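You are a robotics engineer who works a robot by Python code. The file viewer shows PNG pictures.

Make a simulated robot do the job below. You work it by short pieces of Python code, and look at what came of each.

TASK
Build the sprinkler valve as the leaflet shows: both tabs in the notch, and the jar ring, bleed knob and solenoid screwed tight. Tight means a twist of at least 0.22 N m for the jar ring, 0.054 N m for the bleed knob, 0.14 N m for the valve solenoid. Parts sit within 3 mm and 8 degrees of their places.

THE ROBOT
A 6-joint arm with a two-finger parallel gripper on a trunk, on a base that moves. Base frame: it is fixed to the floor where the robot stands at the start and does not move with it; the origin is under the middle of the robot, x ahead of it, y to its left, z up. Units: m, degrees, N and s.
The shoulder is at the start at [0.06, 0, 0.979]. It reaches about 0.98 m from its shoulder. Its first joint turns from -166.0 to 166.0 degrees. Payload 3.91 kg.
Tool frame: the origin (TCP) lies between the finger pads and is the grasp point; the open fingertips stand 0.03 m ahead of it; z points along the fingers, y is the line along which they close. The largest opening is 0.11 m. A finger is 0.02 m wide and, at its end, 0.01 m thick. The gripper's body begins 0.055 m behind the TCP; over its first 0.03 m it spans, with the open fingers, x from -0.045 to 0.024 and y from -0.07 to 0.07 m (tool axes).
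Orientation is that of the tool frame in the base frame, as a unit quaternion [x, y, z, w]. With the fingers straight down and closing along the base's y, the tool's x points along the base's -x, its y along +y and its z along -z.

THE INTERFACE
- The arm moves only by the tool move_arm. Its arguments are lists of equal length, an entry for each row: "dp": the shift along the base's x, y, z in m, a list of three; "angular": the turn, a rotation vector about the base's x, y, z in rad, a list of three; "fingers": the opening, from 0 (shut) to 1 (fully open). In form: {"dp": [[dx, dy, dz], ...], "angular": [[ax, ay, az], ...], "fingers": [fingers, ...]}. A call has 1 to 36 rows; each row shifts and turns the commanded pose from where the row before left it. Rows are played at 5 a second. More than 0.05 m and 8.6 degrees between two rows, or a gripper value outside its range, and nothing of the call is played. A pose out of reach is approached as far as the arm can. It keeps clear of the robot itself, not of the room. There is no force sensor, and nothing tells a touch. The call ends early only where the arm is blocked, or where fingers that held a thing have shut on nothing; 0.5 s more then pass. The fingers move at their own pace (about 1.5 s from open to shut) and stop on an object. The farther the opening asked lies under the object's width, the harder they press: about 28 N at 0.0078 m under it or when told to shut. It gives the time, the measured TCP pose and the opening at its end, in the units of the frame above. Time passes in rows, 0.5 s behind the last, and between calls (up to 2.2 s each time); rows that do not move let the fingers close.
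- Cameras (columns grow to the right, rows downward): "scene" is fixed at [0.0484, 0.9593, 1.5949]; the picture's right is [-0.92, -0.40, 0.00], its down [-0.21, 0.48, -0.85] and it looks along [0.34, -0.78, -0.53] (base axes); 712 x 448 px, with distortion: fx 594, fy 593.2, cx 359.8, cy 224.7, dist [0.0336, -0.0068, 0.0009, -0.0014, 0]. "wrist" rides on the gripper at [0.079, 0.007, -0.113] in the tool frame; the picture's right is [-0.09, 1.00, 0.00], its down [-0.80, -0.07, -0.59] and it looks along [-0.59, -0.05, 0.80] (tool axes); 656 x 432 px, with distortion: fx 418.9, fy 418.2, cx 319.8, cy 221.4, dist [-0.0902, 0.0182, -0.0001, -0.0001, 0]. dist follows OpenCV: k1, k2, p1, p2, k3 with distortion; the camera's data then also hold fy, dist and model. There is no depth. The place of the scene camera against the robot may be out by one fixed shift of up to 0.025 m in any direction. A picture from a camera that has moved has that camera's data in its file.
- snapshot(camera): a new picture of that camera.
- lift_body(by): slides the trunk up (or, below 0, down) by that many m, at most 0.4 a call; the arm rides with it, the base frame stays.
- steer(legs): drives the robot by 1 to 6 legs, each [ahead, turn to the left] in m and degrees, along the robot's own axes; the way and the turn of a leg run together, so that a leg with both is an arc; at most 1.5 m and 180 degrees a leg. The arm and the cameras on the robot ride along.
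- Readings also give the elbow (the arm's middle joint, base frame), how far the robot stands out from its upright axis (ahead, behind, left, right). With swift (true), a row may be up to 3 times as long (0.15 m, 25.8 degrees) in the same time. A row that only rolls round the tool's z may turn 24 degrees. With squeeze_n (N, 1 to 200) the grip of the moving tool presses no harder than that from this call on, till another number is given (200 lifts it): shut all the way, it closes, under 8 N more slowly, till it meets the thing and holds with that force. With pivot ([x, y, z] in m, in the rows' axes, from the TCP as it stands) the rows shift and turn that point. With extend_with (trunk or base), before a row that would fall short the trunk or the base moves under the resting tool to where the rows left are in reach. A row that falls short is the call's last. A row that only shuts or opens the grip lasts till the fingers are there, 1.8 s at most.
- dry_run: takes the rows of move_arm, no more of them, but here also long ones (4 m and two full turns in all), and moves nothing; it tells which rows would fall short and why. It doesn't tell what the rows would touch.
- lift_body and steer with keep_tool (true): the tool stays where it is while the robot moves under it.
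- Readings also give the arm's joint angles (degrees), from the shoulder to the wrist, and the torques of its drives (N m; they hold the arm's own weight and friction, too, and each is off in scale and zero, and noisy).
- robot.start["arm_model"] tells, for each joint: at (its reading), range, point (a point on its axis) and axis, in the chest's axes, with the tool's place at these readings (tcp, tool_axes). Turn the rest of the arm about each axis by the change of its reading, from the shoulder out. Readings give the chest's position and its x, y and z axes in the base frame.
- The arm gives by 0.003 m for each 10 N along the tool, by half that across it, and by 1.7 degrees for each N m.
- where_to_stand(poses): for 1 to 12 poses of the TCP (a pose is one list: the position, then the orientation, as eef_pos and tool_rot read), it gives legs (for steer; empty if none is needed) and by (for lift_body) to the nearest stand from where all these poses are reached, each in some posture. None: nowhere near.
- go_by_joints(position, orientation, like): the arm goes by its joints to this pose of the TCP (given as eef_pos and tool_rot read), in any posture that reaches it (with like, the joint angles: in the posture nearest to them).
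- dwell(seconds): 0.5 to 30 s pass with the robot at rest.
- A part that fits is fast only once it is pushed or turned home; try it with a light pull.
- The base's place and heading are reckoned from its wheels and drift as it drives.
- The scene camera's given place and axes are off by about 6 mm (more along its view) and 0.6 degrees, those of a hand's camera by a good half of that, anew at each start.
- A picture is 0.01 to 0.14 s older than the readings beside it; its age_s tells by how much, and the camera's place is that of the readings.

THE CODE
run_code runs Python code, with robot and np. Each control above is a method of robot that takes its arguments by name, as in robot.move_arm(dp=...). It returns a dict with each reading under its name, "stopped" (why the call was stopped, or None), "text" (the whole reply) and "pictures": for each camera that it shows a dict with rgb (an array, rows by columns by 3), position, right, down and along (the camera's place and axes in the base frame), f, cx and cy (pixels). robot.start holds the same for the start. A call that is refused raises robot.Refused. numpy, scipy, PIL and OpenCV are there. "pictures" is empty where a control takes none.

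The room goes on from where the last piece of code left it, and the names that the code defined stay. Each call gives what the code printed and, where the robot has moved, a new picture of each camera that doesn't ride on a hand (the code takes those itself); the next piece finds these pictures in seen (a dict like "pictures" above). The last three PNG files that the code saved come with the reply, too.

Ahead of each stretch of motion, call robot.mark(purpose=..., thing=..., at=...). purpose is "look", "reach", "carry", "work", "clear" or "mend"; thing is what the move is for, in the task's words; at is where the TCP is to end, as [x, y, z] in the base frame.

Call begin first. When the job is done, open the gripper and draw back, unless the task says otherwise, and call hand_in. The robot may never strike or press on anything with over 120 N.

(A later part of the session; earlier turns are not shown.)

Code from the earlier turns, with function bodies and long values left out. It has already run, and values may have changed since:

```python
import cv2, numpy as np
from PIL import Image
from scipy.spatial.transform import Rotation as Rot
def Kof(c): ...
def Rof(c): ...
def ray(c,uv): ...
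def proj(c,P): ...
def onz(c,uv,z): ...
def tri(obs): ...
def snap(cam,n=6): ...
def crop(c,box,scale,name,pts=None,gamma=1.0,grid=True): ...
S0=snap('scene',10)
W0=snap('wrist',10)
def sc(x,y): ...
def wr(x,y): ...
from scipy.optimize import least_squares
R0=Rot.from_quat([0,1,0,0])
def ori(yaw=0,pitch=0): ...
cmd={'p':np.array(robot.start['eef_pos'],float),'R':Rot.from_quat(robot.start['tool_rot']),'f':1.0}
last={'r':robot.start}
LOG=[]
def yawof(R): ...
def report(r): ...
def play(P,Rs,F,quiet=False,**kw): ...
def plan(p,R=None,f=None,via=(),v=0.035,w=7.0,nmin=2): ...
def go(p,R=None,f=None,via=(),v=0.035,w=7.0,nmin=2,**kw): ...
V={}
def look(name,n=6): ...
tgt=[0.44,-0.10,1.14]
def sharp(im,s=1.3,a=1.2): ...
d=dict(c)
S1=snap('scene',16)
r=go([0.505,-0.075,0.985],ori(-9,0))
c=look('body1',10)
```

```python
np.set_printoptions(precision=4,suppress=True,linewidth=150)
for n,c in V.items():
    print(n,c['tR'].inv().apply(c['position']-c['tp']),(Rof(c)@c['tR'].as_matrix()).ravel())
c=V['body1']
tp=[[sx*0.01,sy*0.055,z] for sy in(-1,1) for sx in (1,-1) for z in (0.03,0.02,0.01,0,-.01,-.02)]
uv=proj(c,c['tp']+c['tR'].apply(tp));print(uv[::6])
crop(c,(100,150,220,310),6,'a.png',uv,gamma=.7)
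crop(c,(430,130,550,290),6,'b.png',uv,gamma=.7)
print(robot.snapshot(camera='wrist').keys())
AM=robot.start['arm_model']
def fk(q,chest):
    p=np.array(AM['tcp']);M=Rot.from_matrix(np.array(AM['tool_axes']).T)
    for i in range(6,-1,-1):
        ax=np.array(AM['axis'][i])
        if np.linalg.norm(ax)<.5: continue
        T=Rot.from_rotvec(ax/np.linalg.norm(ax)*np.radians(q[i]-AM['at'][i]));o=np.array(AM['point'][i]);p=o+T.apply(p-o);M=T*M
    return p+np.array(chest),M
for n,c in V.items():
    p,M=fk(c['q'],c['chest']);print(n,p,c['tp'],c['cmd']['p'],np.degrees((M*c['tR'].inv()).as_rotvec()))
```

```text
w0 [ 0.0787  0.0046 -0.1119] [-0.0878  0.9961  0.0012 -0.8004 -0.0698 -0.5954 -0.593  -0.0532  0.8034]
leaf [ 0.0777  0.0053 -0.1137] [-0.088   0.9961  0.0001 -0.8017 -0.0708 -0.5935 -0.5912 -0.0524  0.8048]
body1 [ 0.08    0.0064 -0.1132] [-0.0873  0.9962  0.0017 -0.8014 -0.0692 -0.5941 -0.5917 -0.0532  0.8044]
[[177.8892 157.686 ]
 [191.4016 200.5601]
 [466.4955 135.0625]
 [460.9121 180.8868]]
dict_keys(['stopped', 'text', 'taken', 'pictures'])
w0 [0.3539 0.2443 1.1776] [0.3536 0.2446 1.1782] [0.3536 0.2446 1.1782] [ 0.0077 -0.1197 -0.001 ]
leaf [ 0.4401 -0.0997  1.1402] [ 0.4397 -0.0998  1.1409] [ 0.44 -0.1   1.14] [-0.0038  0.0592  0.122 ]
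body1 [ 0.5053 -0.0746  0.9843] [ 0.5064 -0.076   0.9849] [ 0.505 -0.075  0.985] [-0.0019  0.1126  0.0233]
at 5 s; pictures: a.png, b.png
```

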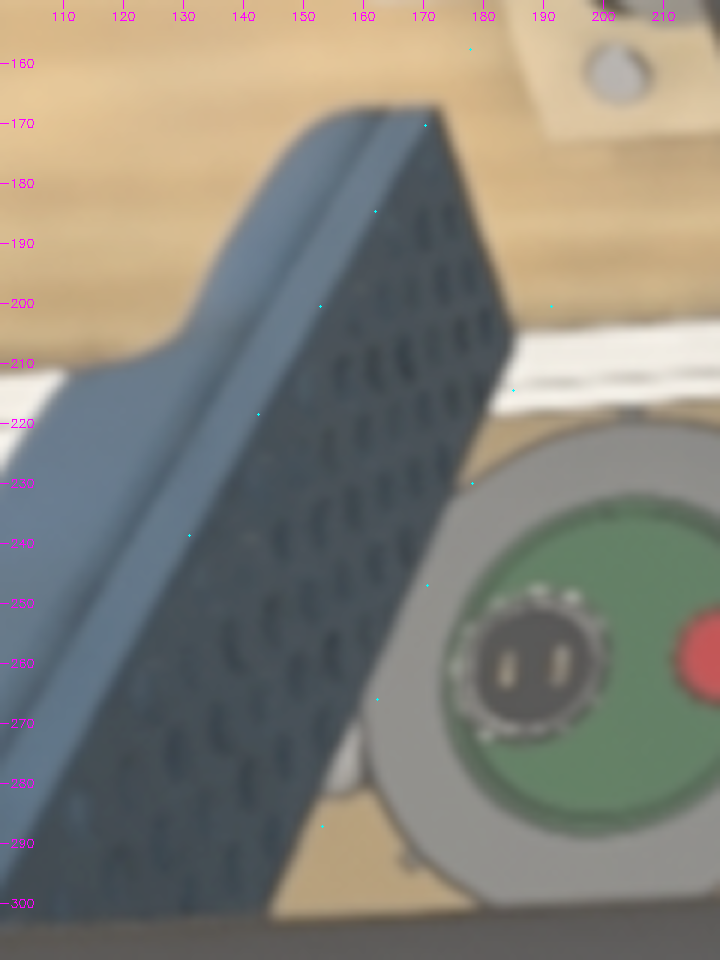

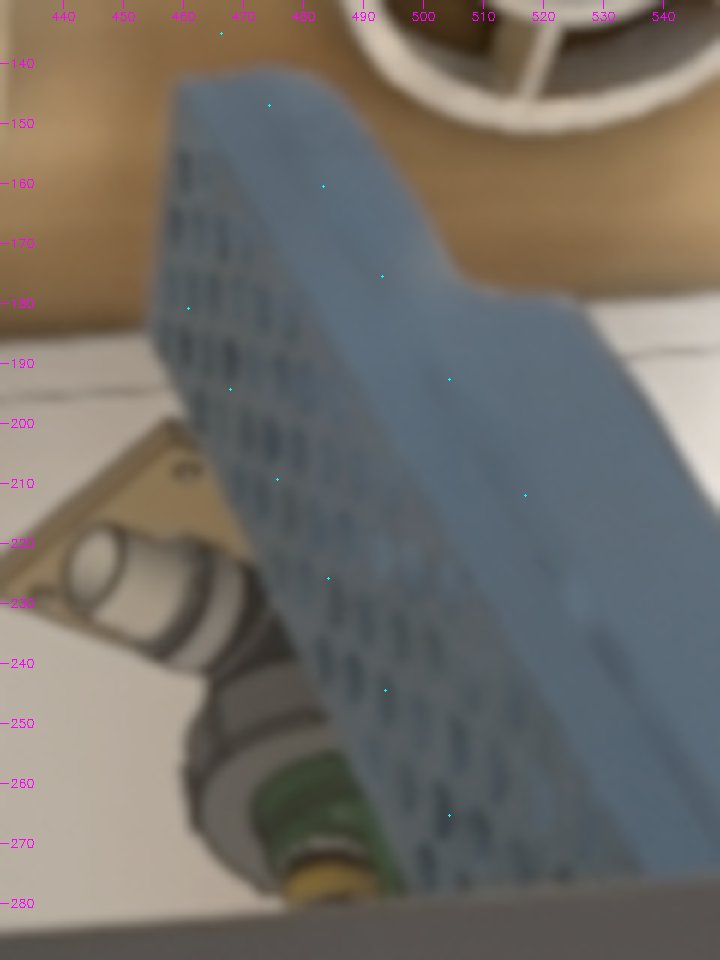

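```python
for n,c in V.items():
    p,M=fk(c['q'],c['chest']);print(n,c['chest'],M.inv().apply(c['position']-p),(Rof(c)@M.as_matrix()).ravel())
    print('    ',c['cmd']['R'].inv().apply(c['position']-c['cmd']['p']),(Rof(c)@c['cmd']['R'].as_matrix()).ravel())
print(last['r']['text'])
for i in range(3):
    x=robot.snapshot(camera='wrist');print(x['taken'],x['pictures']['wrist']['position'],x['pictures']['wrist']['along'])
crop(V['leaf'],(100,0,656,300),3,'a.png')
crop(V['w0'],(0,60,500,310),3,'b.png')
crop(V['body1'],(50,0,656,300),3,'c.png')
```

```text
w0 [-0.0002, 0.001, 0.9793] [ 0.0788  0.0049 -0.1127] [-0.0878  0.9961  0.0015 -0.8016 -0.0697 -0.5938 -0.5914 -0.0533  0.8046]
     [ 0.0787  0.0046 -0.1119] [-0.0878  0.9961  0.0012 -0.8004 -0.0698 -0.5954 -0.593  -0.0532  0.8034]
leaf [-0.0003, 0.001, 0.9793] [ 0.0777  0.0055 -0.1145] [-0.0899  0.996   0.0011 -0.8009 -0.0716 -0.5944 -0.592  -0.0543  0.8041]
     [ 0.0776  0.0054 -0.1146] [-0.0871  0.9962  0.     -0.8015 -0.0701 -0.5939 -0.5916 -0.0517  0.8045]
body1 [-0.0002, 0.0009, 0.9793] [ 0.0789  0.0052 -0.1136] [-0.0877  0.9961  0.0012 -0.8002 -0.0698 -0.5956 -0.5932 -0.0532  0.8033]
     [ 0.0785  0.0062 -0.113 ] [-0.0884  0.9961  0.0056 -0.8012 -0.0677 -0.5946 -0.5919 -0.0571  0.804 ]
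clock: 5.3
eef_pos: [0.5064, -0.076, 0.9849]
tool_rot: [0.079, 0.997, -0.002, 0.0]
width: 0.1099
joint angles: [9.5, 12.4, 0.0, 111.1, -0.3, 56.6, -0.3]
joint torques: [0.63, -14.59, -0.83, -7.59, 0.19, 0.02, 0.09]
elbow: [0.181, -0.0162, 1.3657]
joints allow a turn about the tool's z of: [170.0, -170.0]
trunk travel left (down, up): [-0.404, 0.206]
robot x, y, heading: [0.0008, -0.0032, 0.0]
stands out: [0.556, 0.26, 0.263, 0.263]
chest position: [-0.0002, 0.0009, 0.9793]
chest axes: [[1.0, 0.0, 0.0], [0.0, 1.0, 0.0], [0.0, 0.0, 1.0]]
 [ 0.4284 -0.0566  1.098 ] [ 0.5757 -0.149  -0.804 ]
 [ 0.4284 -0.0566  1.098 ] [ 0.5757 -0.149  -0.804 ]
 [ 0.4284 -0.0566  1.098 ] [ 0.5757 -0.149  -0.804 ]
at 5 s; pictures: a.png, b.png, c.png
```

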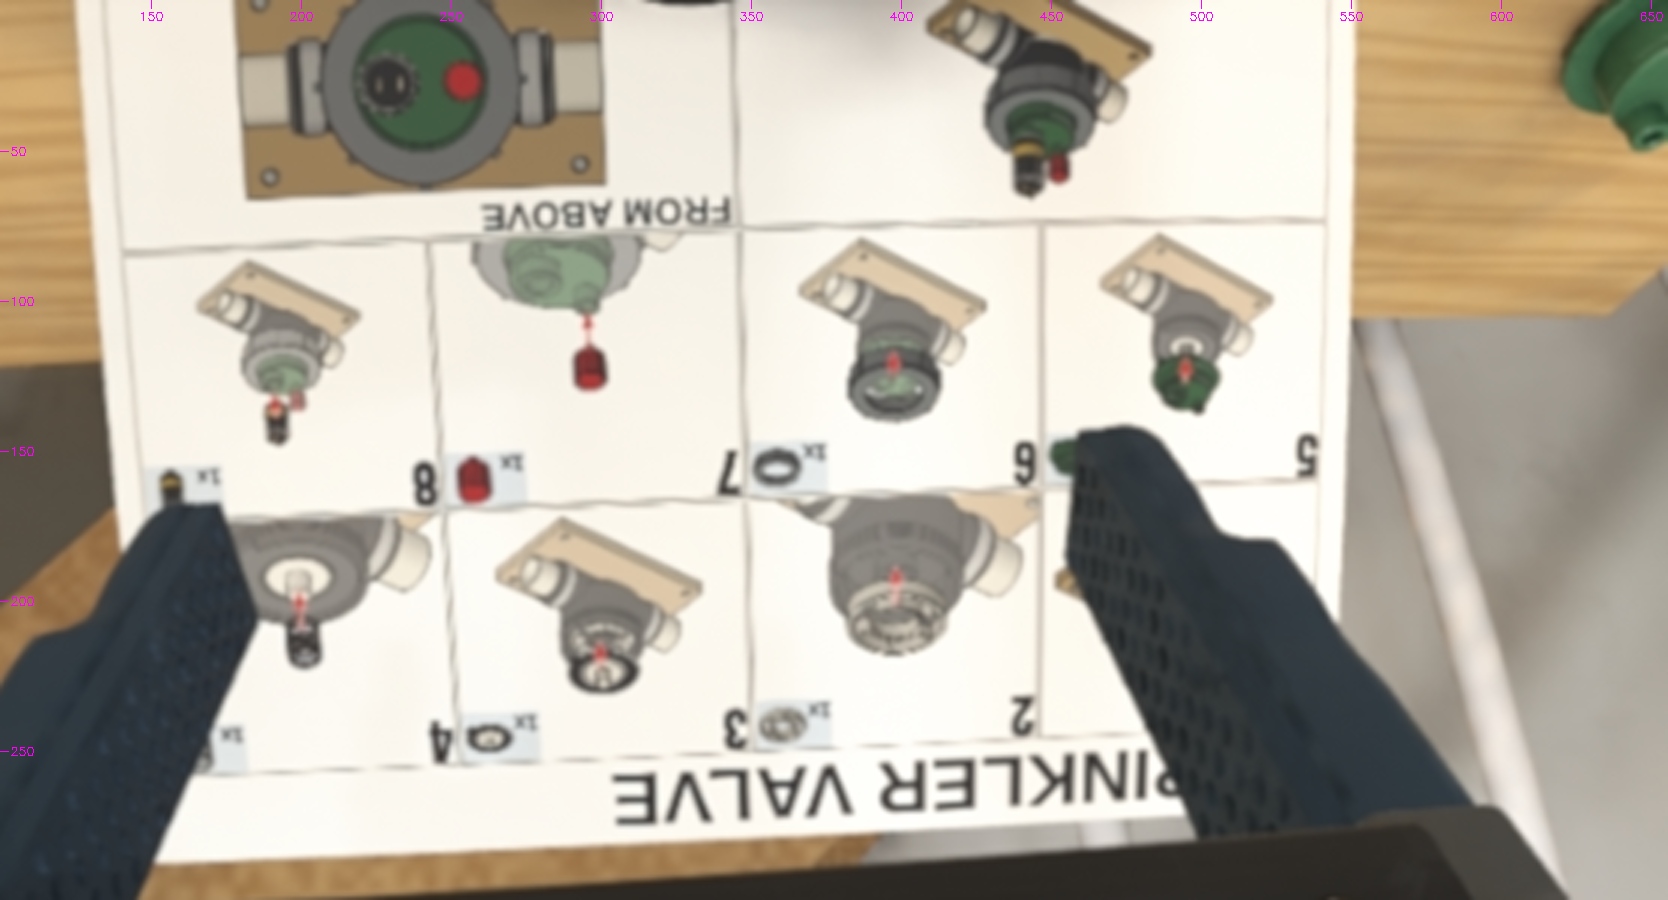

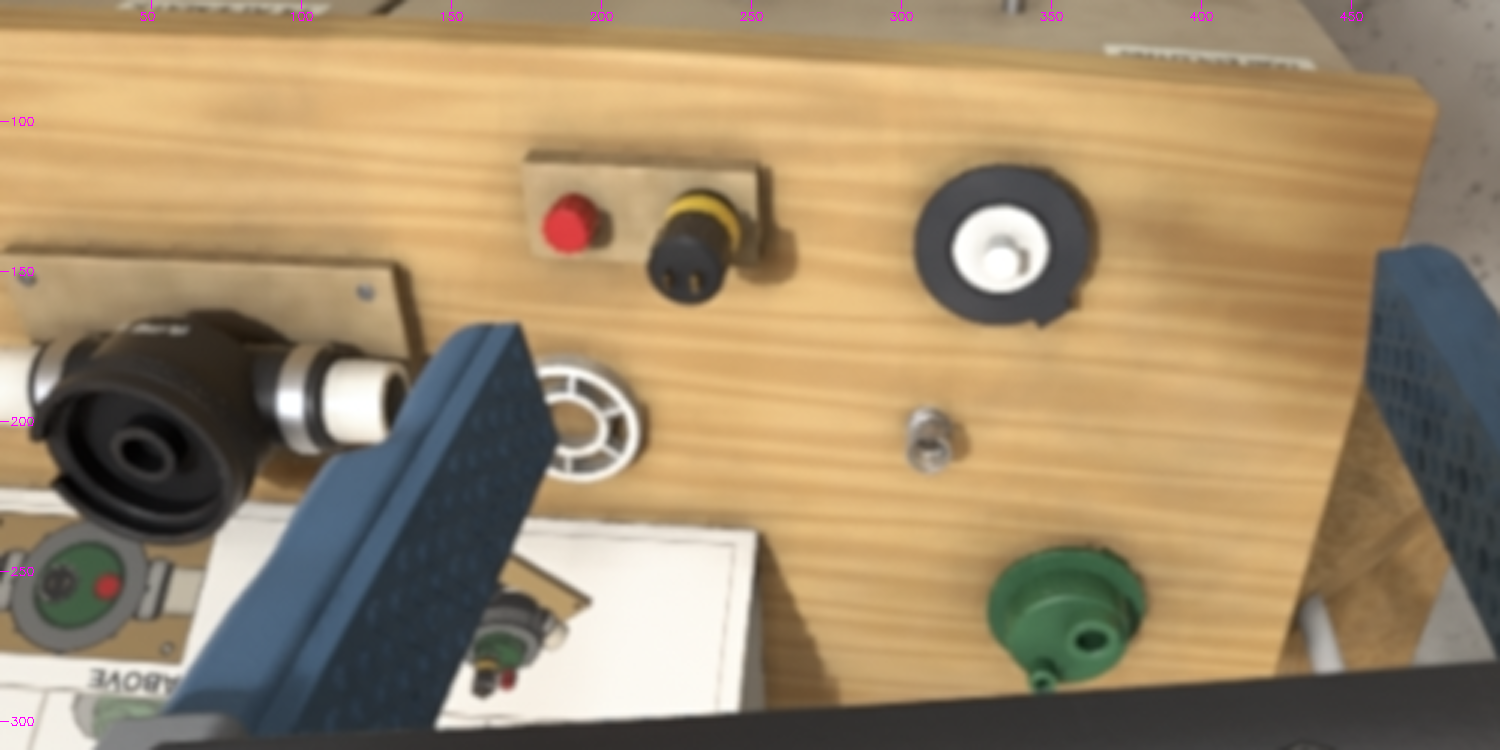

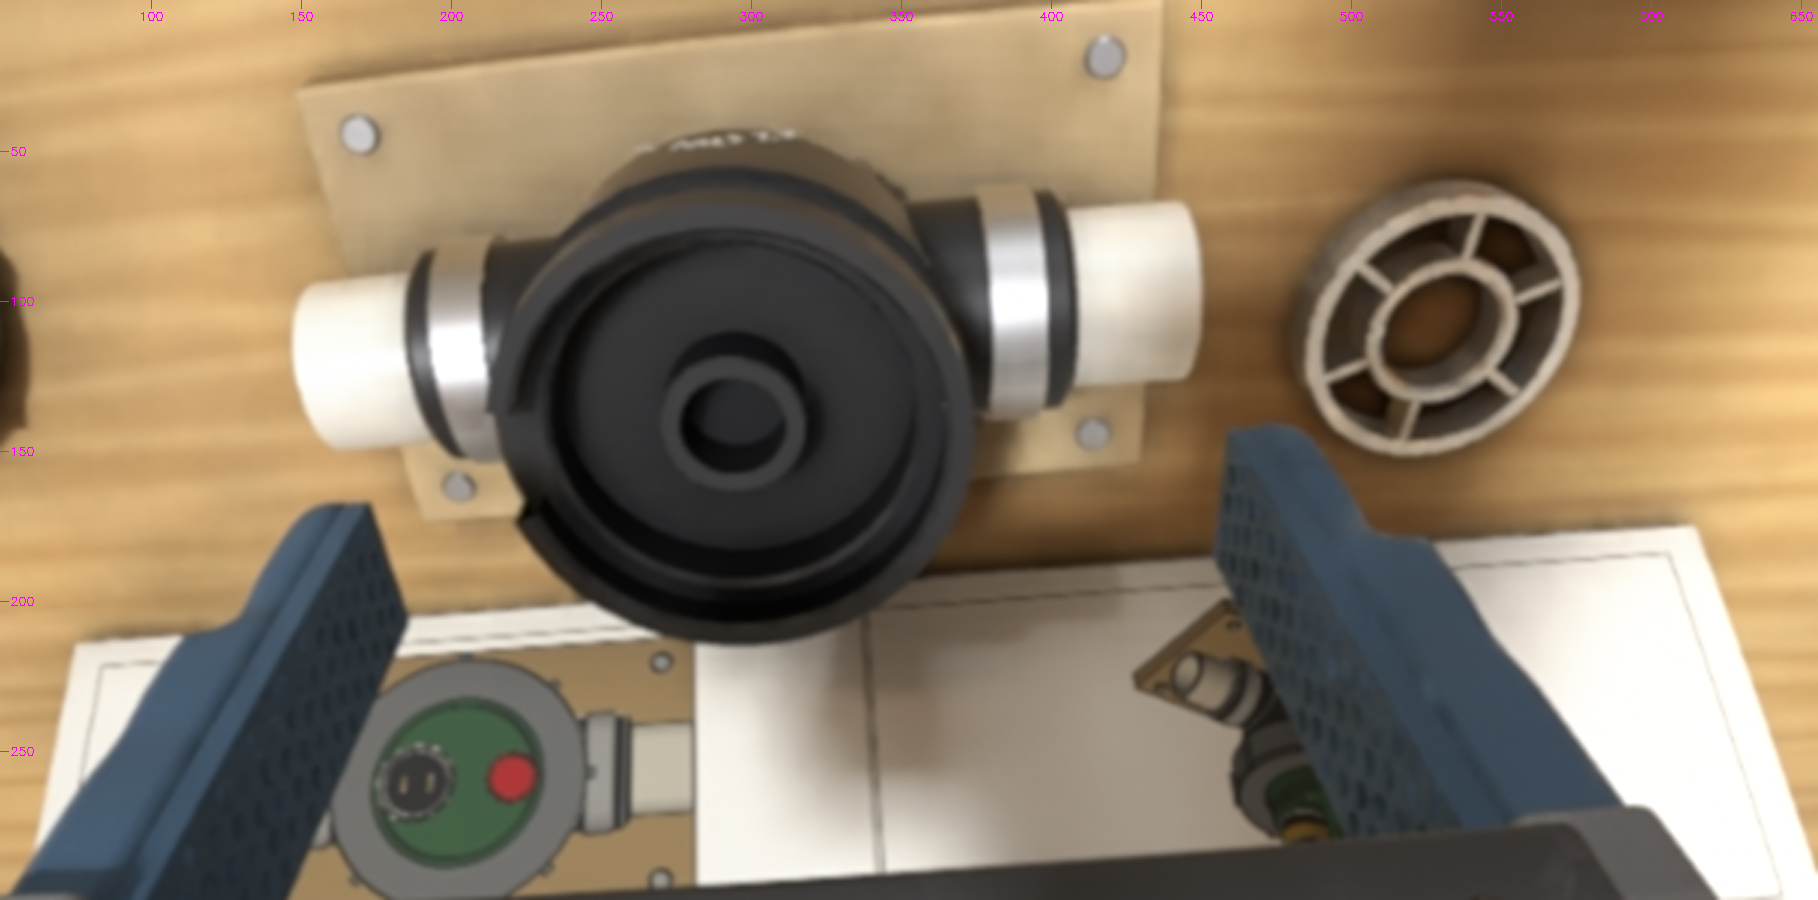

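```python
CP=np.array([0.0788,0.0062,-0.113]); CM=np.mean([Rof(c)@c['tR'].as_matrix() for c in V.values()],0); u_,_,v_=np.linalg.svd(CM);CM=u_@v_
def prior_pose(c,free=True):
    p,M=fk(c['q'],c['chest']);Rc=Rot.from_matrix(Rof(c).T@CM)
    Rs=[M,c['tR'],Rc]+([c['cmd']['R']] if free else [])
    R=Rot.concatenate(Rs).mean()
    ps=[p,p,c['tp'],c['position']-R.apply(CP)]+([c['cmd']['p']] if free else [])
    return np.mean(ps,0),R
X={'he':np.zeros(6),'sc':np.zeros(6)}   # unknowns, mm / deg for corrections; m for geometry
SV={'s0':S0,'s1':S1}
def tool(n,X_=None):
    X_=X if X_ is None else X_;c=V[n]
    if 'pp' not in c: c['pp']=prior_pose(c,c.get('free',True))
    p,R=c['pp'];d=X_.get('v_'+n)
    if d is not None: p=p+d[:3]*1e-3;R=Rot.from_rotvec(np.radians(d[3:]))*R
    return p,R
def camat(p,R,X_=None):
    X_=X if X_ is None else X_;h=X_['he'];c=V['w0']
    M=(R*Rot.from_rotvec(np.radians(h[3:]))).as_matrix()@CM.T
    return dict(o=p+R.apply(CP+h[:3]*1e-3),M=M.T,c=c)
def cam(n,X_=None):
    X_=X if X_ is None else X_
    if n in SV:
        c=SV[n];h=X_['sc'];return dict(o=c['position']+h[:3]*1e-3,M=Rof(c)@Rot.from_rotvec(np.radians(h[3:])).as_matrix().T,c=c)
    k=camat(*tool(n,X_),X_);k['c']=V[n];return k
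def pj(k,P):
    c=k['c'];Y=(np.atleast_2d(P)-k['o'])@k['M'].T;x=Y[:,0]/Y[:,2];y=Y[:,1]/Y[:,2];k1,k2,p1,p2,_=c['dist'];r2=x*x+y*y;g=1+k1*r2+k2*r2*r2
    return np.c_[c['f']*(x*g+2*p1*x*y+p2*(r2+2*x*x))+c['cx'],c['fy']*(y*g+p1*(r2+2*y*y)+2*p2*x*y)+c['cy']]
def und(c,uv):
    p=cv2.undistortPointsIter(np.array(uv,float).reshape(-1,1,2),Kof(c),np.array(c['dist'],float),None,None,(3,30,1e-9))[:,0] if hasattr(cv2,'undistortPointsIter') else cv2.undistortPoints(np.array(uv,float).reshape(-1,1,2),Kof(c),np.array(c['dist'],float))[:,0]
    return np.c_[p,np.ones(len(p))]
def bp(k,uv,z):
    d=und(k['c'],uv)@k['M'];return np.squeeze(k['o']+d*((z-k['o'][2])/d[:,2])[:,None])
def tri2(obs):
    A=np.zeros((3,3));b=np.zeros(3)
    for n,uv in obs:
        k=cam(n);d=(und(k['c'],uv)@k['M'])[0];d/=np.linalg.norm(d);M=np.eye(3)-np.outer(d,d);A+=M;b+=M@k['o']
    return np.linalg.solve(A,b)
PT={}
def addpts(view,x0,y0,s,d,sig=0.4):
    for n,(a,b) in d.items(): PT.setdefault(n,{})[view]=(np.array([x0+a/s-.5,y0+b/s-.5]),sig)
addpts('body1',50,0,3,dict(sA=(1105,57),sB=(360,135),sC=(1093,434),red=(511,777),cL=(1693,526),cR=(76,645),fL=(1669,553),ls=(660,880)))
addpts('w0',0,60,3,dict(sA=(365,292),sB=(27,279),red=(107,587),ls=(167,649),cL=(757,531),fL=(735,544),port=(1042,682),hole=(1092,640),dtop=(1001,263),ktop=(568,230)))
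addpts('leaf',100,0,3,dict(red=(463,81),ls=(580,163),port=(1649,139),k7=(590,368),k7i=(474,481),g1=(1042,223),g2=(1324,220)))
addpts('s1',295,190,8,dict(sA=(517,621),sB=(785,374),sC=(276,532),red=(373,156),cR=(650,118),ktop=(455,799)))
addpts('s1',175,290,8,dict(port=(199,103),hole=(222,193),dtop=(994,377)))
addpts('s1',195,90,6,dict(cL=(449,1199),k7=(725,546),k7i=(746,426),g1=(531,816),g2=(343,950)),0.6)
ED=[]  # (view, geometry function, pixel pts, undistorted, sigma)
EX=[]  # extra residual functions
def circ_res(k,g,uv,U):
    C,r=g[0],g[1];nrm=g[2] if len(g)>2 else np.array([0,0,1.])
    d=U@k['M'];P=k['o']+d*(((C-k['o'])@nrm)/(d@nrm))[:,None];e=P-C;e/=np.linalg.norm(e,axis=1)[:,None]
    a=pj(k,C+r*e);t=pj(k,C+r*e+1e-4*np.cross(nrm,e))-a;t/=np.linalg.norm(t,axis=1)[:,None]
    return (uv-a)[:,0]*t[:,1]-(uv-a)[:,1]*t[:,0]
def resid(X_,verbose=False,views=None):
    K={};R=[X_['he']/[2.5,2.5,3,.3,.3,.3],X_['sc']/[15,15,15,.5,.5,.5]]
    def kk(n):
        if n not in K:K[n]=cam(n,X_)
        return K[n]
    for n in X_:
        if n.startswith('v_'):R.append(X_[n]/[.45,.45,.45,.07,.07,.07])
    for n,o in PT.items():
        if 'p_'+n not in X_: continue
        for v,(uv,s) in o.items():
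            if views and v not in views: continue
            e=pj(kk(v),X_['p_'+n])[0]-uv;R.append(e/s)
            if verbose and np.abs(e).max()>0.8:print('  pt',n,v,e)
    for v,nm,uv,U,s in ED:
        if views and v not in views: continue
        e=circ_res(kk(v),G[nm](X_,v),uv,U);R.append(e/s)
        if verbose:print('  edge',v,nm,len(e),'mean %.2f sd %.2f'%(e.mean(),e.std()))
    for f in EX:R.append(np.atleast_1d(f(X_)))
    return np.concatenate(R)
G={}
def solve(keys=None,verbose=False,show=(),views=None):
    for n,o in PT.items():
        if 'p_'+n not in X and len(o)>1: X['p_'+n]=tri2([(v,uv) for v,(uv,s) in o.items()])
    for v in {v for o in PT.values() for v in o}|{e[0] for e in ED}:
        if v in V: X.setdefault('v_'+v,np.zeros(6))
    keys=list(X) if keys is None else keys
    scl=np.concatenate([np.full(len(X[k]),1. if k in('he','sc') or k.startswith('v_') else 1e-3) for k in keys])
    ix=np.cumsum([0]+[len(X[k]) for k in keys])
    def un(x):
        Y=dict(X);x=x*scl
        for i,k in enumerate(keys):Y[k]=x[ix[i]:ix[i+1]]
        return Y
    s=least_squares(lambda x:resid(un(x),views=views),np.concatenate([X[k] for k in keys])/scl,loss='soft_l1',f_scale=1.5,max_nfev=15)
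    X.update(un(s.x));sd=np.sqrt(np.abs(np.diag(np.linalg.pinv(s.jac.T@s.jac))))
    if verbose:resid(X,True,views)
    for i,k in enumerate(keys):
        if show=='all' or k in show: print(k,np.round(s.x[ix[i]:ix[i+1]],2),'+-',np.round(sd[ix[i]:ix[i+1]],2))
    print('cost',round(s.cost,1),len(s.fun))
X['tip']=np.array([0.009,0.029])
tipuv=np.array([[172.7,166.8],[185.9,205.5],[458.6,143.2],[454.2,184.8]])
def tipres(X_):
    a,z=X_['tip'];k=camat(np.zeros(3),Rot.identity(),X_)
    return np.r_[((pj(k,np.array([[a,-.055,z],[-a,-.055,z],[a,.055,z],[-a,.055,z]]))-tipuv)/1.0).ravel(),(z-.03)/.001]
EX.append(tipres)
EX.append(lambda X_:np.array([X_['p_sA'][2]-X_['p_sB'][2],X_['p_sA'][2]-X_['p_sC'][2]])/2e-4)
solve(verbose=True,show='all');print(tipres(X))
```

```text
pt sA body1 [-2.6412  0.1515]
  pt sA w0 [ 1.7217 -1.157 ]
  pt sB body1 [-1.9429  1.7951]
  pt sB w0 [ 0.6217 -2.2376]
  pt sB s1 [-0.9095  0.3653]
  pt sC body1 [-1.3373 -5.1475]
  pt red w0 [-0.9966  0.7634]
  pt red s1 [-0.9686 -1.2761]
  pt cR body1 [-2.8727 -5.5189]
  pt cR s1 [-0.3427  0.9606]
  pt fL body1 [1.6838 6.1684]
  pt fL w0 [-0.0336  4.3134]
  pt ls body1 [1.0028 5.6486]
  pt ls w0 [-0.3797  3.9241]
  pt ls leaf [-0.1865  4.9913]
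  pt port w0 [0.2808 2.2398]
  pt port leaf [-0.6605  1.4282]
  pt port s1 [ 0.2853 -1.0316]
  pt hole s1 [1.0477 0.3629]
  pt dtop w0 [-0.6192 -1.1037]
  pt ktop w0 [-1.1905 -2.2255]
  pt k7 leaf [ 0.369  -2.0775]
  pt k7 s1 [ 1.0505 -0.6389]
  pt k7i leaf [ 0.6219 -1.638 ]
  pt k7i s1 [ 1.3861 -0.5249]
  pt g1 leaf [ 0.1523 -1.8755]
  pt g2 leaf [ 0.1618 -1.3749]
he [ 0.31  0.2   0.07  0.03  0.71 -0.15] +- [1.41 1.24 1.54 0.16 0.31 0.2 ]
sc [ 0.01 -0.01  0.   -0.02 -0.5   0.03] +- [7.93 6.66 8.84 0.32 0.46 0.3 ]
tip [ 8.99 28.89] +- [0.39 1.32]
p_sA [484.08 -14.48 830.9 ] +- [1.24 2.3  2.94]
p_sB [ 463.67 -166.66  825.39] +- [1.82 3.28 4.24]
p_sC [561.58 -25.86 830.66] +- [2.   2.04 2.94]
p_red [ 603.38 -176.02  869.19] +- [2.56 1.91 3.48]
p_cL [628.28 123.44 825.64] +- [1.63 2.13 3.1 ]
p_cR [ 564.52 -309.58  814.76] +- [ 7.18 14.55 11.55]
p_fL [632.01 112.8  837.7 ] +- [6.93 2.21 4.72]
p_ls [ 627.91 -143.12  893.23] +- [5.15 2.01 3.99]
p_port [704.14 251.45 862.89] +- [2.23 2.13 3.65]
p_hole [678.46 275.83 858.39] +- [3.11 2.06 4.08]
p_dtop [489.99 245.6  840.9 ] +- [2.18 1.9  4.14]
p_ktop [459.54  78.68 840.87] +- [2.67 3.34 5.12]
p_k7 [ 648.19 -144.41  951.93] +- [4.03 1.81 3.57]
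p_k7i [ 656.95 -184.84  984.39] +- [5.27 2.29 3.72]
p_g1 [653.4    6.86 911.42] +- [2.6  1.78 3.25]
p_g2 [671.48 105.91 908.48] +- [2.39 2.01 3.2 ]
v_w0 [-0.05 -0.    0.06 -0.06 -0.1  -0.03] +- [0.44 0.45 0.45 0.08 0.11 0.07]
v_leaf [-0.03  0.11 -0.14  0.03  0.13  0.05] +- [0.44 0.45 0.46 0.07 0.13 0.08]
v_body1 [ 0.03 -0.26  0.1  -0.37 -0.04 -0.03] +- [0.44 0.47 0.45 0.27 0.08 0.07]
cost 336.4 119
[ 4.4214 -2.6302  3.3436 -2.4325  8.6118 -0.9676  7.9137 -1.0641 -1.1115]
at 5 s; pictures: none, as the robot has not moved
```

```python
def solve(keys=None,verbose=False,show=(),views=None,it=5):
    for n,o in PT.items():
        if 'p_'+n not in X and len(o)>1: X['p_'+n]=tri2([(v,uv) for v,(uv,s) in o.items()])
    for v in {v for o in PT.values() for v in o}|{e[0] for e in ED}:
        if v in V: X.setdefault('v_'+v,np.zeros(6))
    keys=list(X) if keys is None else keys
    scl=np.concatenate([np.full(len(X[k]),1. if k in('he','sc') or k.startswith('v_') or k.startswith('a_') else 1e-3) for k in keys])
    ix=np.cumsum([0]+[len(X[k]) for k in keys])
    def un(x):
        Y=dict(X);x=x*scl
        for i,k in enumerate(keys):Y[k]=x[ix[i]:ix[i+1]]
        return Y
    x=np.concatenate([X[k] for k in keys])/scl;F=lambda x:resid(un(x),views=views)
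    for i in range(it):
        r=F(x)
        if i in (0,1,3): J=np.array([(F(x+1e-3*e)-r)/1e-3 for e in np.eye(len(x))]).T
        w=np.ones(len(r))
        for j in range(6):
            H=(J*w[:,None]).T@J+1e-4*np.eye(len(x));dx=-np.linalg.solve(H,J.T@(w*r));w=1/np.sqrt(1+((r+J@dx)/1.5)**2)
        x=x+dx
        if np.abs(dx).max()<0.02:break
    X.update(un(x));sd=np.sqrt(np.diag(np.linalg.inv(H)))
    if verbose:resid(X,True,views)
    for i,k in enumerate(keys):
        if show=='all' or k in show: print(k,np.round(x[ix[i]:ix[i+1]],2),'+-',np.round(sd[ix[i]:ix[i+1]],2))
    print('chi2',round((F(x)**2).sum(),1),len(r))
solve(verbose=True,show='all');print(tipres(X))
```

```text
he [ 3.73  2.98 -0.79 -0.02 -0.    0.08] +- [0.57 0.41 0.92 0.11 0.18 0.12]
sc [  8.79 -11.93   2.22  -0.01  -0.11   0.26] +- [4.62 4.48 6.74 0.24 0.31 0.19]
tip [ 9.23 28.96] +- [0.23 0.92]
p_sA [483.04 -10.47 841.11] +- [0.79 0.59 1.42]
p_sB [ 461.16 -155.01  841.1 ] +- [0.79 0.84 1.43]
p_sC [562.13 -22.68 841.09] +- [0.98 0.64 1.43]
p_red [ 602.59 -172.93  872.41] +- [1.37 0.91 1.81]
p_cL [627.02 125.09 832.65] +- [1.12 0.82 1.58]
p_cR [ 560.59 -290.13  834.49] +- [2.31 3.78 4.07]
p_fL [628.27 115.26 839.92] +- [1.13 0.81 1.59]
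p_ls [ 621.96 -139.    895.88] +- [1.48 0.78 1.8 ]
p_port [702.6  252.46 868.18] +- [1.53 0.98 2.02]
p_hole [677.32 277.13 867.77] +- [1.93 0.97 2.37]
p_dtop [488.14 248.77 855.43] +- [1.39 0.77 2.47]
p_ktop [457.26  87.49 858.48] +- [1.35 1.26 2.78]
p_k7 [ 653.88 -143.47  953.31] +- [2.2  0.89 1.91]
p_k7i [ 665.02 -185.71  984.17] +- [2.5  1.12 1.87]
p_g1 [655.58   9.23 915.94] +- [1.67 0.79 1.84]
p_g2 [672.63 107.87 913.86] +- [1.6  0.97 1.85]
v_w0 [ 0.09 -0.1   0.25 -0.01 -0.05 -0.06] +- [0.43 0.44 0.44 0.06 0.07 0.06]
v_leaf [-0.31  0.17 -0.22 -0.    0.06  0.05] +- [0.45 0.41 0.43 0.06 0.07 0.07]
v_body1 [ 0.19 -0.06 -0.03 -0.02 -0.01  0.01] +- [0.43 0.4  0.42 0.07 0.07 0.06]
chi2 15.0 119
[ 0.4215 -0.4724  0.0167 -0.3601 -0.0665  0.2859 -0.2636  0.2886 -1.0405]
at 5 s; pictures: none, as the robot has not moved
```

```python
from scipy.ndimage import map_coordinates,gaussian_filter1d
def circ(g,a):
    C,r=g[0],g[1];n=g[2] if len(g)>2 else np.array([0,0,1.]);e1=np.cross([0,1,0],n);e1/=np.linalg.norm(e1);e2=np.cross(n,e1);a=np.radians(a)
    return C+r*(np.outer(np.cos(a),e1)+np.outer(np.sin(a),e2))
def img(v): return (SV[v] if v in SV else V[v])['rgb']
def edges(v,nm,arcs=((0,360),),pol=0,rng=3,step=8,thr=3,sig=0.5,ch=None):
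    # pol=+1: brighter outside, -1: brighter inside, 0: any colour change
    k=cam(v);g=G[nm](X,v);a=np.concatenate([np.arange(x,y,step) for x,y in arcs]).astype(float)
    p=pj(k,circ(g,a));t=pj(k,circ(g,a+.5))-p;t/=np.linalg.norm(t,axis=1)[:,None];n=np.c_[t[:,1],-t[:,0]]
    n*=np.sign(((p-pj(k,g[0]))*n).sum(1))[:,None];im=img(v).astype(float);s=np.arange(-rng-2,rng+2.01,.1);out=[]
    for pi,ni,ti in zip(p,n,t):
        if not(3<pi[0]<im.shape[1]-4 and 3<pi[1]<im.shape[0]-4):continue
        pr=np.mean([[map_coordinates(im[:,:,c],(pi+o*ti+s[:,None]*ni).T[::-1],order=1) for c in range(3)] for o in(-.7,0,.7)],0)
        d=gaussian_filter1d(pr,5,axis=1,order=1)*10
        m=(np.array(ch)@d)*pol if ch is not None else d.mean(0)*pol if pol else np.linalg.norm(d,axis=0)/1.73
        m=m[20:-20];i=m.argmax()
        if 0<i<len(m)-1 and m[i]>thr:
            lo=i;hi=i
            while lo>0 and m[lo]>.75*m[i]:lo-=1
            while hi<len(m)-1 and m[hi]>.75*m[i]:hi+=1
            ww=np.clip(m[lo:hi+1]-.75*m[i],0,None);out.append(pi+ni*(s[20:-20][lo:hi+1]@ww/ww.sum()))
    ED[:]=[e for e in ED if not(e[0]==v and e[1]==nm)]
    if len(out)>2: out=np.array(out);ED.append((v,nm,out,und(k['c'],out),sig))
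    return len(out)
def show(v,names,name,pad=12,gamma=.6,size=900,pts=None,box=None):
    k=cam(v);a=np.arange(0,360,3.);L=[pj(k,circ(G[n](X,v) if isinstance(n,str) else n,a)) for n in names];A=np.vstack(L);im=img(v)
    x0,y0=np.maximum(A.min(0)-pad,0).astype(int);x1,y1=np.minimum(A.max(0)+pad,im.shape[1::-1]).astype(int)
    if box:x0,y0,x1,y1=box
    s=max(1,int(size/max(x1-x0,y1-y0)));crop({'rgb':im},(x0,y0,x1,y1),s,name,A,gamma)
    o=np.array(Image.open(name))
    for e in ED:
        if e[0]==v and e[1] in [n for n in names if isinstance(n,str)]:
            for p in e[2]:cv2.circle(o,(int((p[0]-x0+.5)*s),int((p[1]-y0+.5)*s)),2,(255,0,0),-1)
    if pts is not None:
        for p in pj(k,pts):cv2.drawMarker(o,(int((p[0]-x0+.5)*s),int((p[1]-y0+.5)*s)),(255,255,0),0,9,1)
    Image.fromarray(o).save(name);print(name,'origin',x0,y0,'scale',s)
def cz(obj,nm,z,r):
    X[nm]=np.array([z,r],float);G[nm]=lambda X_,v,obj=obj,nm=nm:(np.r_[X_[obj][:2],X_[nm][0]],X_[nm][1])
def px(x0,y0,s,*pts): return np.array([[x0+a/s-.5,y0+b/s-.5] for a,b in pts])
P=tri2([('body1',px(170,40,6,(748,609))),('w0',px(0,90,5,(237,607))),('s1',px(295,190,8,(537,259)))]);print(P)
X['body']=P[:2].copy()
def zr(v,C,uvs):
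    k=cam(v);s=least_squares(lambda x:np.linalg.norm(bp(k,uvs,x[0])[:,:2]-C,axis=1)-x[1],[.9,.02],x_scale=1e-3,gtol=1e-14);print(s.x,s.fun*1e3);return s.x
cz('body','seat_o',*zr('body1',X['body'],px(170,40,6,(603,605),(892,605),(745,469),(750,741))))
cz('body','seat_i',*zr('body1',X['body'],px(170,40,6,(641,610),(852,610),(745,517),(750,705))))
cz('body','rim_o',*zr('body1',X['body'],px(170,40,6,(1231,620),(770,1049),(735,168),(255,575))))
cz('body','rim_i',*zr('body1',X['body'],px(170,40,6,(735,215),(765,1002),(1174,620),(312,560))))
P=tri2([('body1',px(50,0,3,(1442,331))),('s1',px(295,190,8,(164,697))),('w0',px(0,90,5,(955,560)))]);print(P);X['sup']=P[:2].copy()
cz('sup','sup_o',*zr('body1',X['sup'],px(50,0,3,(1580,290),(1410,457),(1305,365),(1470,196))))
cz('sup','sup_i',*zr('body1',X['sup'],px(50,0,3,(1563,290),(1410,441),(1324,365),(1470,213))))
show('body1',['seat_o','seat_i','rim_o','rim_i'],'a.png');show('body1',['sup_o','sup_i'],'b.png');show('w0',['seat_o','seat_i','rim_o','rim_i'],'c.png')
```

```text
[ 0.5116 -0.0886  0.9058]
[0.9059 0.0123] [-0.2699 -0.1144  0.1878  0.1964]
[0.9066 0.0087] [ 0.0634  0.1321 -0.1056 -0.0899]
[0.9144 0.0393] [ 0.2539 -0.0665 -0.1211 -0.0663]
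[0.9128 0.0352] [ 0.0736  0.0566 -0.0523 -0.0779]
[0.5566 0.0564 0.8389]
[1.0984 0.1705] [0. 0. 0. 0.]
[1.0984 0.1705] [0. 0. 0. 0.]
a.png origin 199 55 scale 4
Traceback (most recent call last):
  File "code11", line 52, in <module>
    show('body1',['seat_o','seat_i','rim_o','rim_i'],'a.png');show('body1',['sup_o','sup_i'],'b.png');show('w0',['seat_o','seat_i','rim_o','rim_i'],'c.png')
                                                              ~~~~^^^^^^^^^^^^^^^^^^^^^^^^^^^^^^^^^^^
  File "code11", line 30, in show
    s=max(1,int(size/max(x1-x0,y1-y0)));crop({'rgb':im},(x0,y0,x1,y1),s,name,A,gamma)
                                        ~~~~^^^^^^^^^^^^^^^^^^^^^^^^^^^^^^^^^^^^^^^^^
  File "code2", line 27, in crop
    im=cv2.resize(im,None,fx=scale,fy=scale,interpolation=cv2.INTER_CUBIC).copy()
       ~~~~~~~~~~^^^^^^^^^^^^^^^^^^^^^^^^^^^^^^^^^^^^^^^^^^^^^^^^^^^^^^^^^
cv2.error: OpenCV(4.12.0) /io/opencv/modules/imgproc/src/resize.cpp:4208: error: (-215:Assertion failed) !ssize.empty() in function 'resize'
at 5 s; pictures: a.png
```

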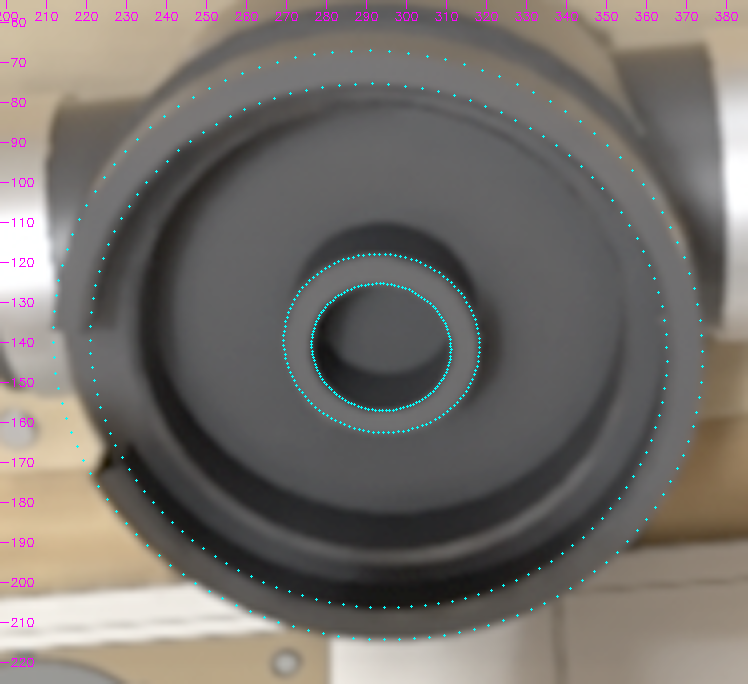

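```python
def zr(v,C,uvs,z0=.87):
    k=cam(v);s=least_squares(lambda x:(np.linalg.norm(bp(k,uvs,x[0])[:,:2]-C,axis=1)-x[1])/(k['o'][2]-x[0]),[z0,.02],x_scale=1e-3,gtol=1e-14);print(s.x,s.fun*400);return s.x
cz('sup','sup_o',*zr('body1',X['sup'],px(50,0,3,(1580,290),(1410,457),(1305,365),(1470,196)),.84))
cz('sup','sup_i',*zr('body1',X['sup'],px(50,0,3,(1563,290),(1410,441),(1324,365),(1470,213)),.84))
cz('sup','sup_h',*zr('body1',X['sup'],px(50,0,3,(1505,310),(1425,389),(1381,350),(1460,273)),.84))
print(edges('body1','seat_o',pol=-1,thr=1),edges('body1','seat_i',pol=1,thr=1),edges('body1','rim_o',((-75,85),),pol=1),edges('body1','rim_i',((-75,60),(130,240)),pol=1,thr=1,rng=2))
print(edges('w0','seat_o',pol=-1,thr=1,step=20,rng=2),edges('w0','seat_i',pol=1,thr=1,step=20,rng=2),edges('w0','rim_o',((-75,20),),pol=1,rng=2),edges('w0','rim_i',((-75,20),),pol=1,thr=1,rng=2))
print(edges('body1','sup_o',pol=-1,rng=2,step=12),edges('body1','sup_i',pol=1,rng=2,step=12),edges('body1','sup_h',pol=1,rng=2,step=20))
print(edges('w0','sup_o',((-40,190),),pol=-1,rng=2,step=20),edges('w0','sup_i',((-40,190),),pol=1,rng=2,step=20),edges('s1','sup_i',pol=1,rng=2,step=20),edges('s1','seat_i',pol=1,rng=2,step=30,thr=1))
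solve(verbose=True,show=('he','body','sup','sup_o','sup_i','sup_h','seat_o','seat_i','rim_o','rim_i'))
show('body1',['seat_o','seat_i','rim_o','rim_i'],'a.png');show('body1',['sup_o','sup_i','sup_h',(np.r_[X['sup'],.830],X['sup_o'][1])],'b.png');show('w0',['seat_o','seat_i','rim_o','rim_i'],'c.png')
print('floor');zr('body1',X['body'],px(170,40,6,(760,860),(560,800),(1000,780),(1095,670)))
print('seat foot');zr('body1',X['body'],px(170,40,6,(745,422),(640,475),(860,475)))
print('ledge in');zr('body1',X['body'],px(170,40,6,(760,913),(383,590),(745,238),(1112,580)))
print('ledge out');zr('body1',X['body'],px(170,40,6,(760,965),(347,580),(470,845)))
```

```text
[0.8389 0.0303] [-0.5889  0.5426  0.6577 -0.6114]
[0.8388 0.0264] [-0.2145  0.1944  0.208  -0.1879]
[0.8387 0.0136] [ 0.0111 -0.018   0.391  -0.3841]
45 45 15 31
18 18 12 9
30 30 18
12 12 18 12
  edge body1 seat_o 45 mean 0.05 sd 0.29
  edge body1 seat_i 45 mean -0.09 sd 0.14
  edge body1 rim_o 15 mean -0.04 sd 0.44
  edge body1 rim_i 31 mean -0.03 sd 0.22
  edge w0 seat_o 18 mean -0.40 sd 0.27
  edge w0 seat_i 18 mean 0.56 sd 0.19
  edge w0 rim_o 12 mean -0.06 sd 0.22
  edge w0 rim_i 9 mean 0.25 sd 0.07
  edge body1 sup_o 30 mean 0.05 sd 0.29
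  edge body1 sup_i 30 mean -0.08 sd 0.18
  edge body1 sup_h 18 mean -0.01 sd 0.31
  edge w0 sup_o 12 mean -0.29 sd 0.13
  edge w0 sup_i 12 mean 0.28 sd 0.10
  edge s1 sup_i 18 mean 0.27 sd 0.13
  edge s1 seat_i 12 mean 0.48 sd 0.09
he [ 3.87  3.09 -0.71 -0.01 -0.07  0.14] +- [0.5  0.37 0.92 0.1  0.14 0.11]
body [511.57 -88.64] +- [0.71 0.51]
seat_o [906.49  12.23] +- [1.26 0.06]
seat_i [906.86   8.74] +- [1.26 0.05]
rim_o [914.1   39.89] +- [1.45 0.46]
rim_i [913.19  35.4 ] +- [1.26 0.15]
sup [556.29  55.5 ] +- [0.79 0.55]
sup_o [839.94  29.99] +- [1.26 0.09]
sup_i [840.27  26.12] +- [1.26 0.08]
sup_h [839.67  13.15] +- [1.27 0.09]
chi2 152.1 444
a.png origin 198 53 scale 4
b.png origin 468 47 scale 7
c.png origin 0 173 scale 10
floor
[0.8917 0.0331] [ 0.3514 -0.2745 -0.2233  0.1464]
seat foot
[0.8945 0.0119] [ 0.0962  0.1063 -0.2025]
ledge in
[0.9048 0.0308] [ 0.2958 -0.2781  0.3435 -0.3611]
ledge out
[0.9105 0.0324] [ 0.8669  0.2836 -1.1505]
at 5 s; pictures: a.png, b.png, c.png
```

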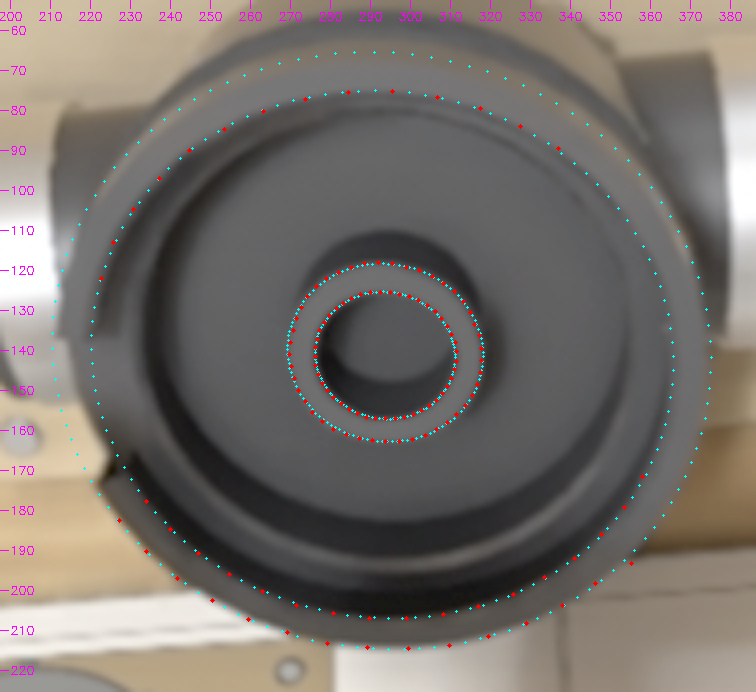

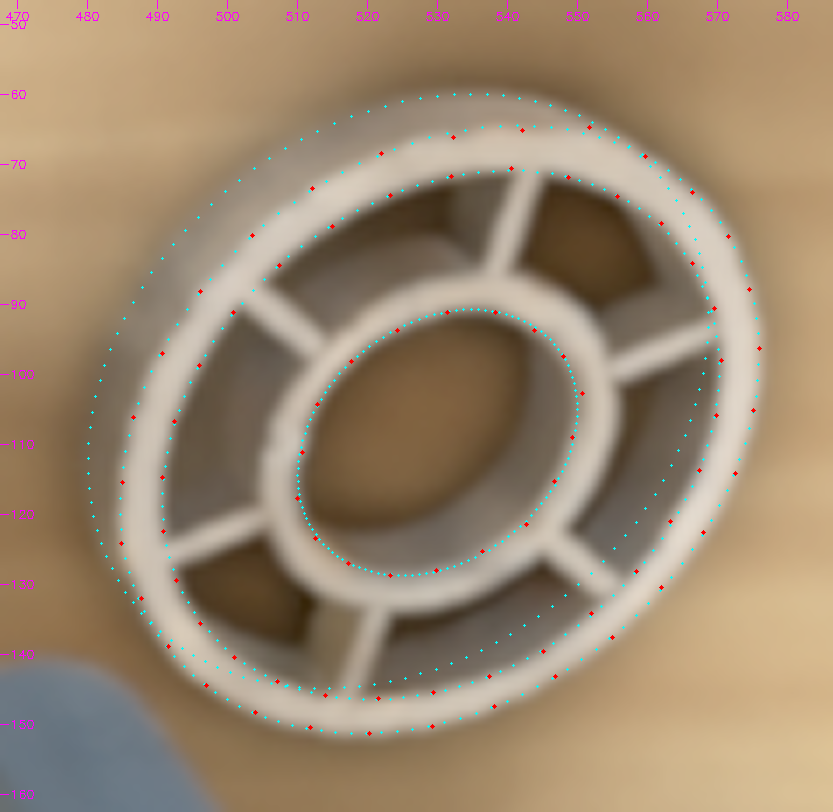

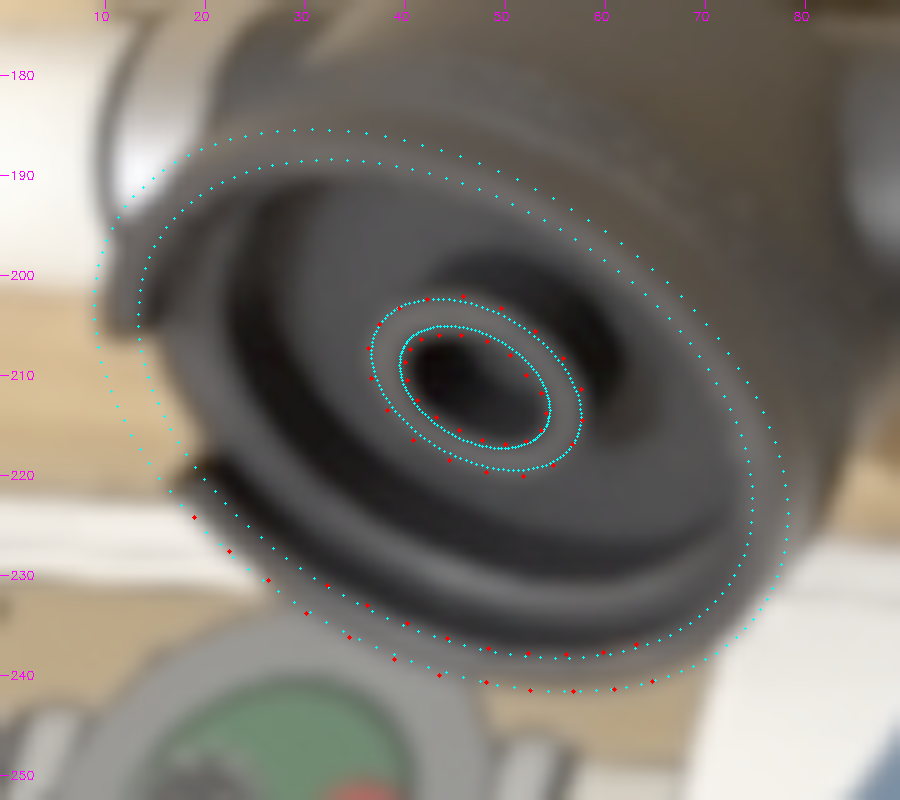

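```python
print(bp(cam('body1'),[[449,75],[449,120]],.868))
robot.mark(purpose='reach',thing='support ring',at=[0.5563,0.0555,0.865])
r=go([0.5563,0.0555,0.895],ori(15),f=0.076/0.11,via=[[0.5563,0.0555,0.985]])
c=look('sup1',8)
print(edges('sup1','sup_o',((-40,60),(150,240)),pol=-1,rng=4,step=8),edges('sup1','sup_i',((-40,60),(130,260)),pol=1,rng=4,step=8),edges('sup1','sup_h',pol=1,rng=4,step=15))
crop(c,(0,0,656,300),2,'w.png',gamma=0.7)
show('sup1',['sup_o','sup_i','sup_h',(np.r_[X['sup'],.830],X['sup_o'][1])],'b.png')
```

```text
[[ 0.5105 -0.0017  0.868 ]
 [ 0.5373 -0.0038  0.868 ]]
t 7.5 pos [0.555, 0.054, 0.8942] err mm [-1.3 -1.5 -0.8] yaw 14.82 rerr [ 0.11  0.01 -0.18] w 0.0758 stop None
   q [-6.2, 25.0, 0.0, 108.4, 0.1, 46.5, -8.6] tau [0.27, -18.09, -0.83, -6.79, 0.13, 0.09, 0.17]
4 0 0
b.png origin 236 61 scale 5
at 8 s; pictures: scene, w.png, b.png
```

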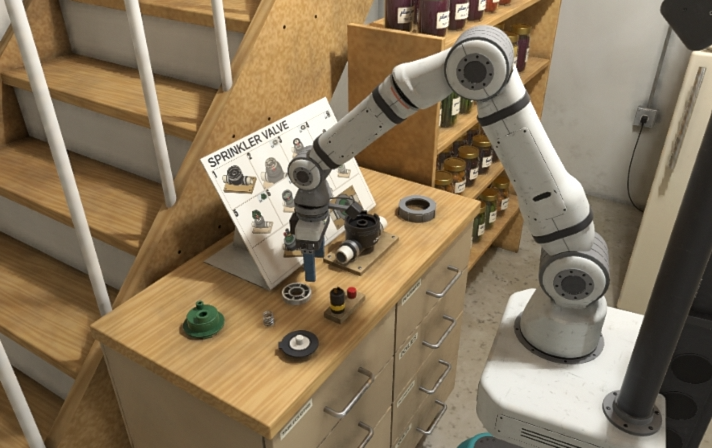

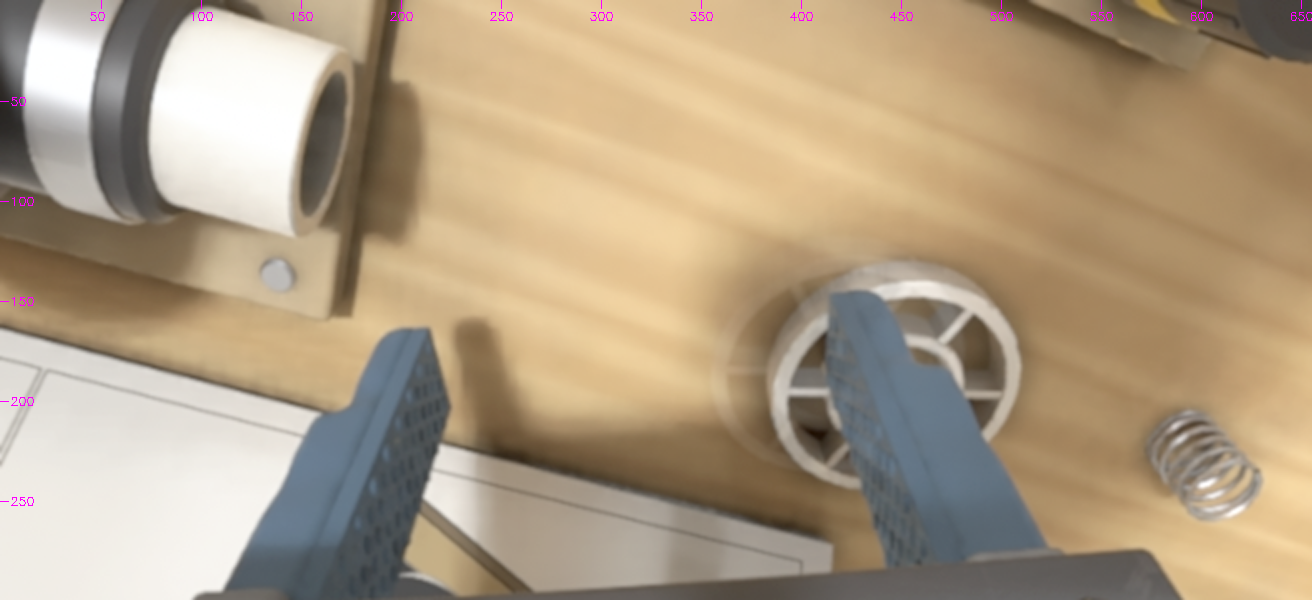

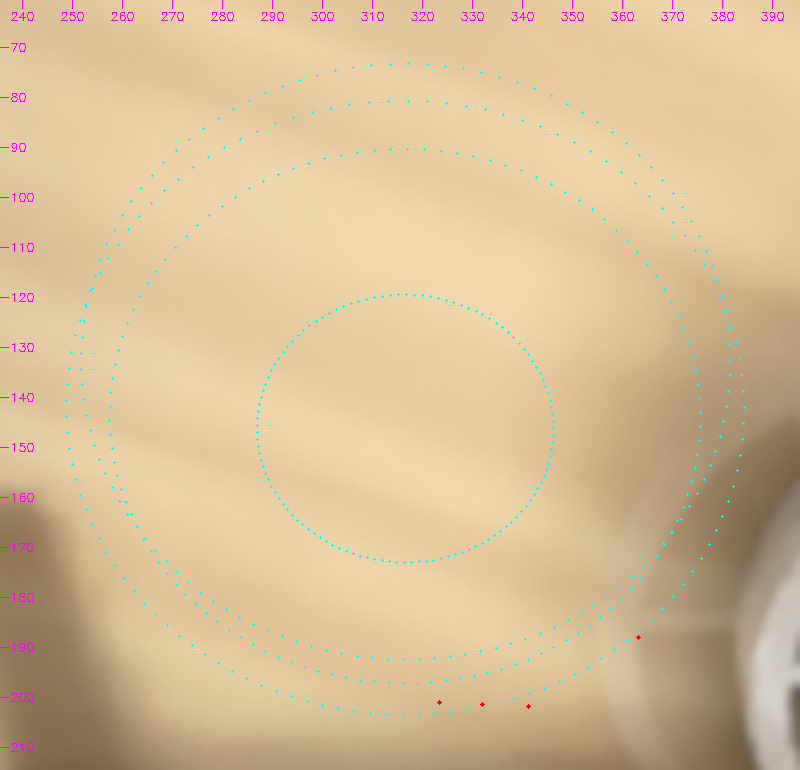

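```python
ED[:]=[e for e in ED if e[0]!='sup1']
c=look('sup1',8);S2=snap('scene',8);SV['s2']=S2
crop(c,(0,0,656,300),2,'w.png',gamma=0.7)
d=np.abs(S2['rgb'].astype(int)-S1['rgb'].astype(int)).clip(0,85)*3
crop({'rgb':d.astype(np.uint8)},(160,170,480,380),4,'d.png')
crop(c,(360,115,530,290),6,'b.png',gamma=.7)
```

```text
at 8 s; pictures: w.png, d.png, b.png
```

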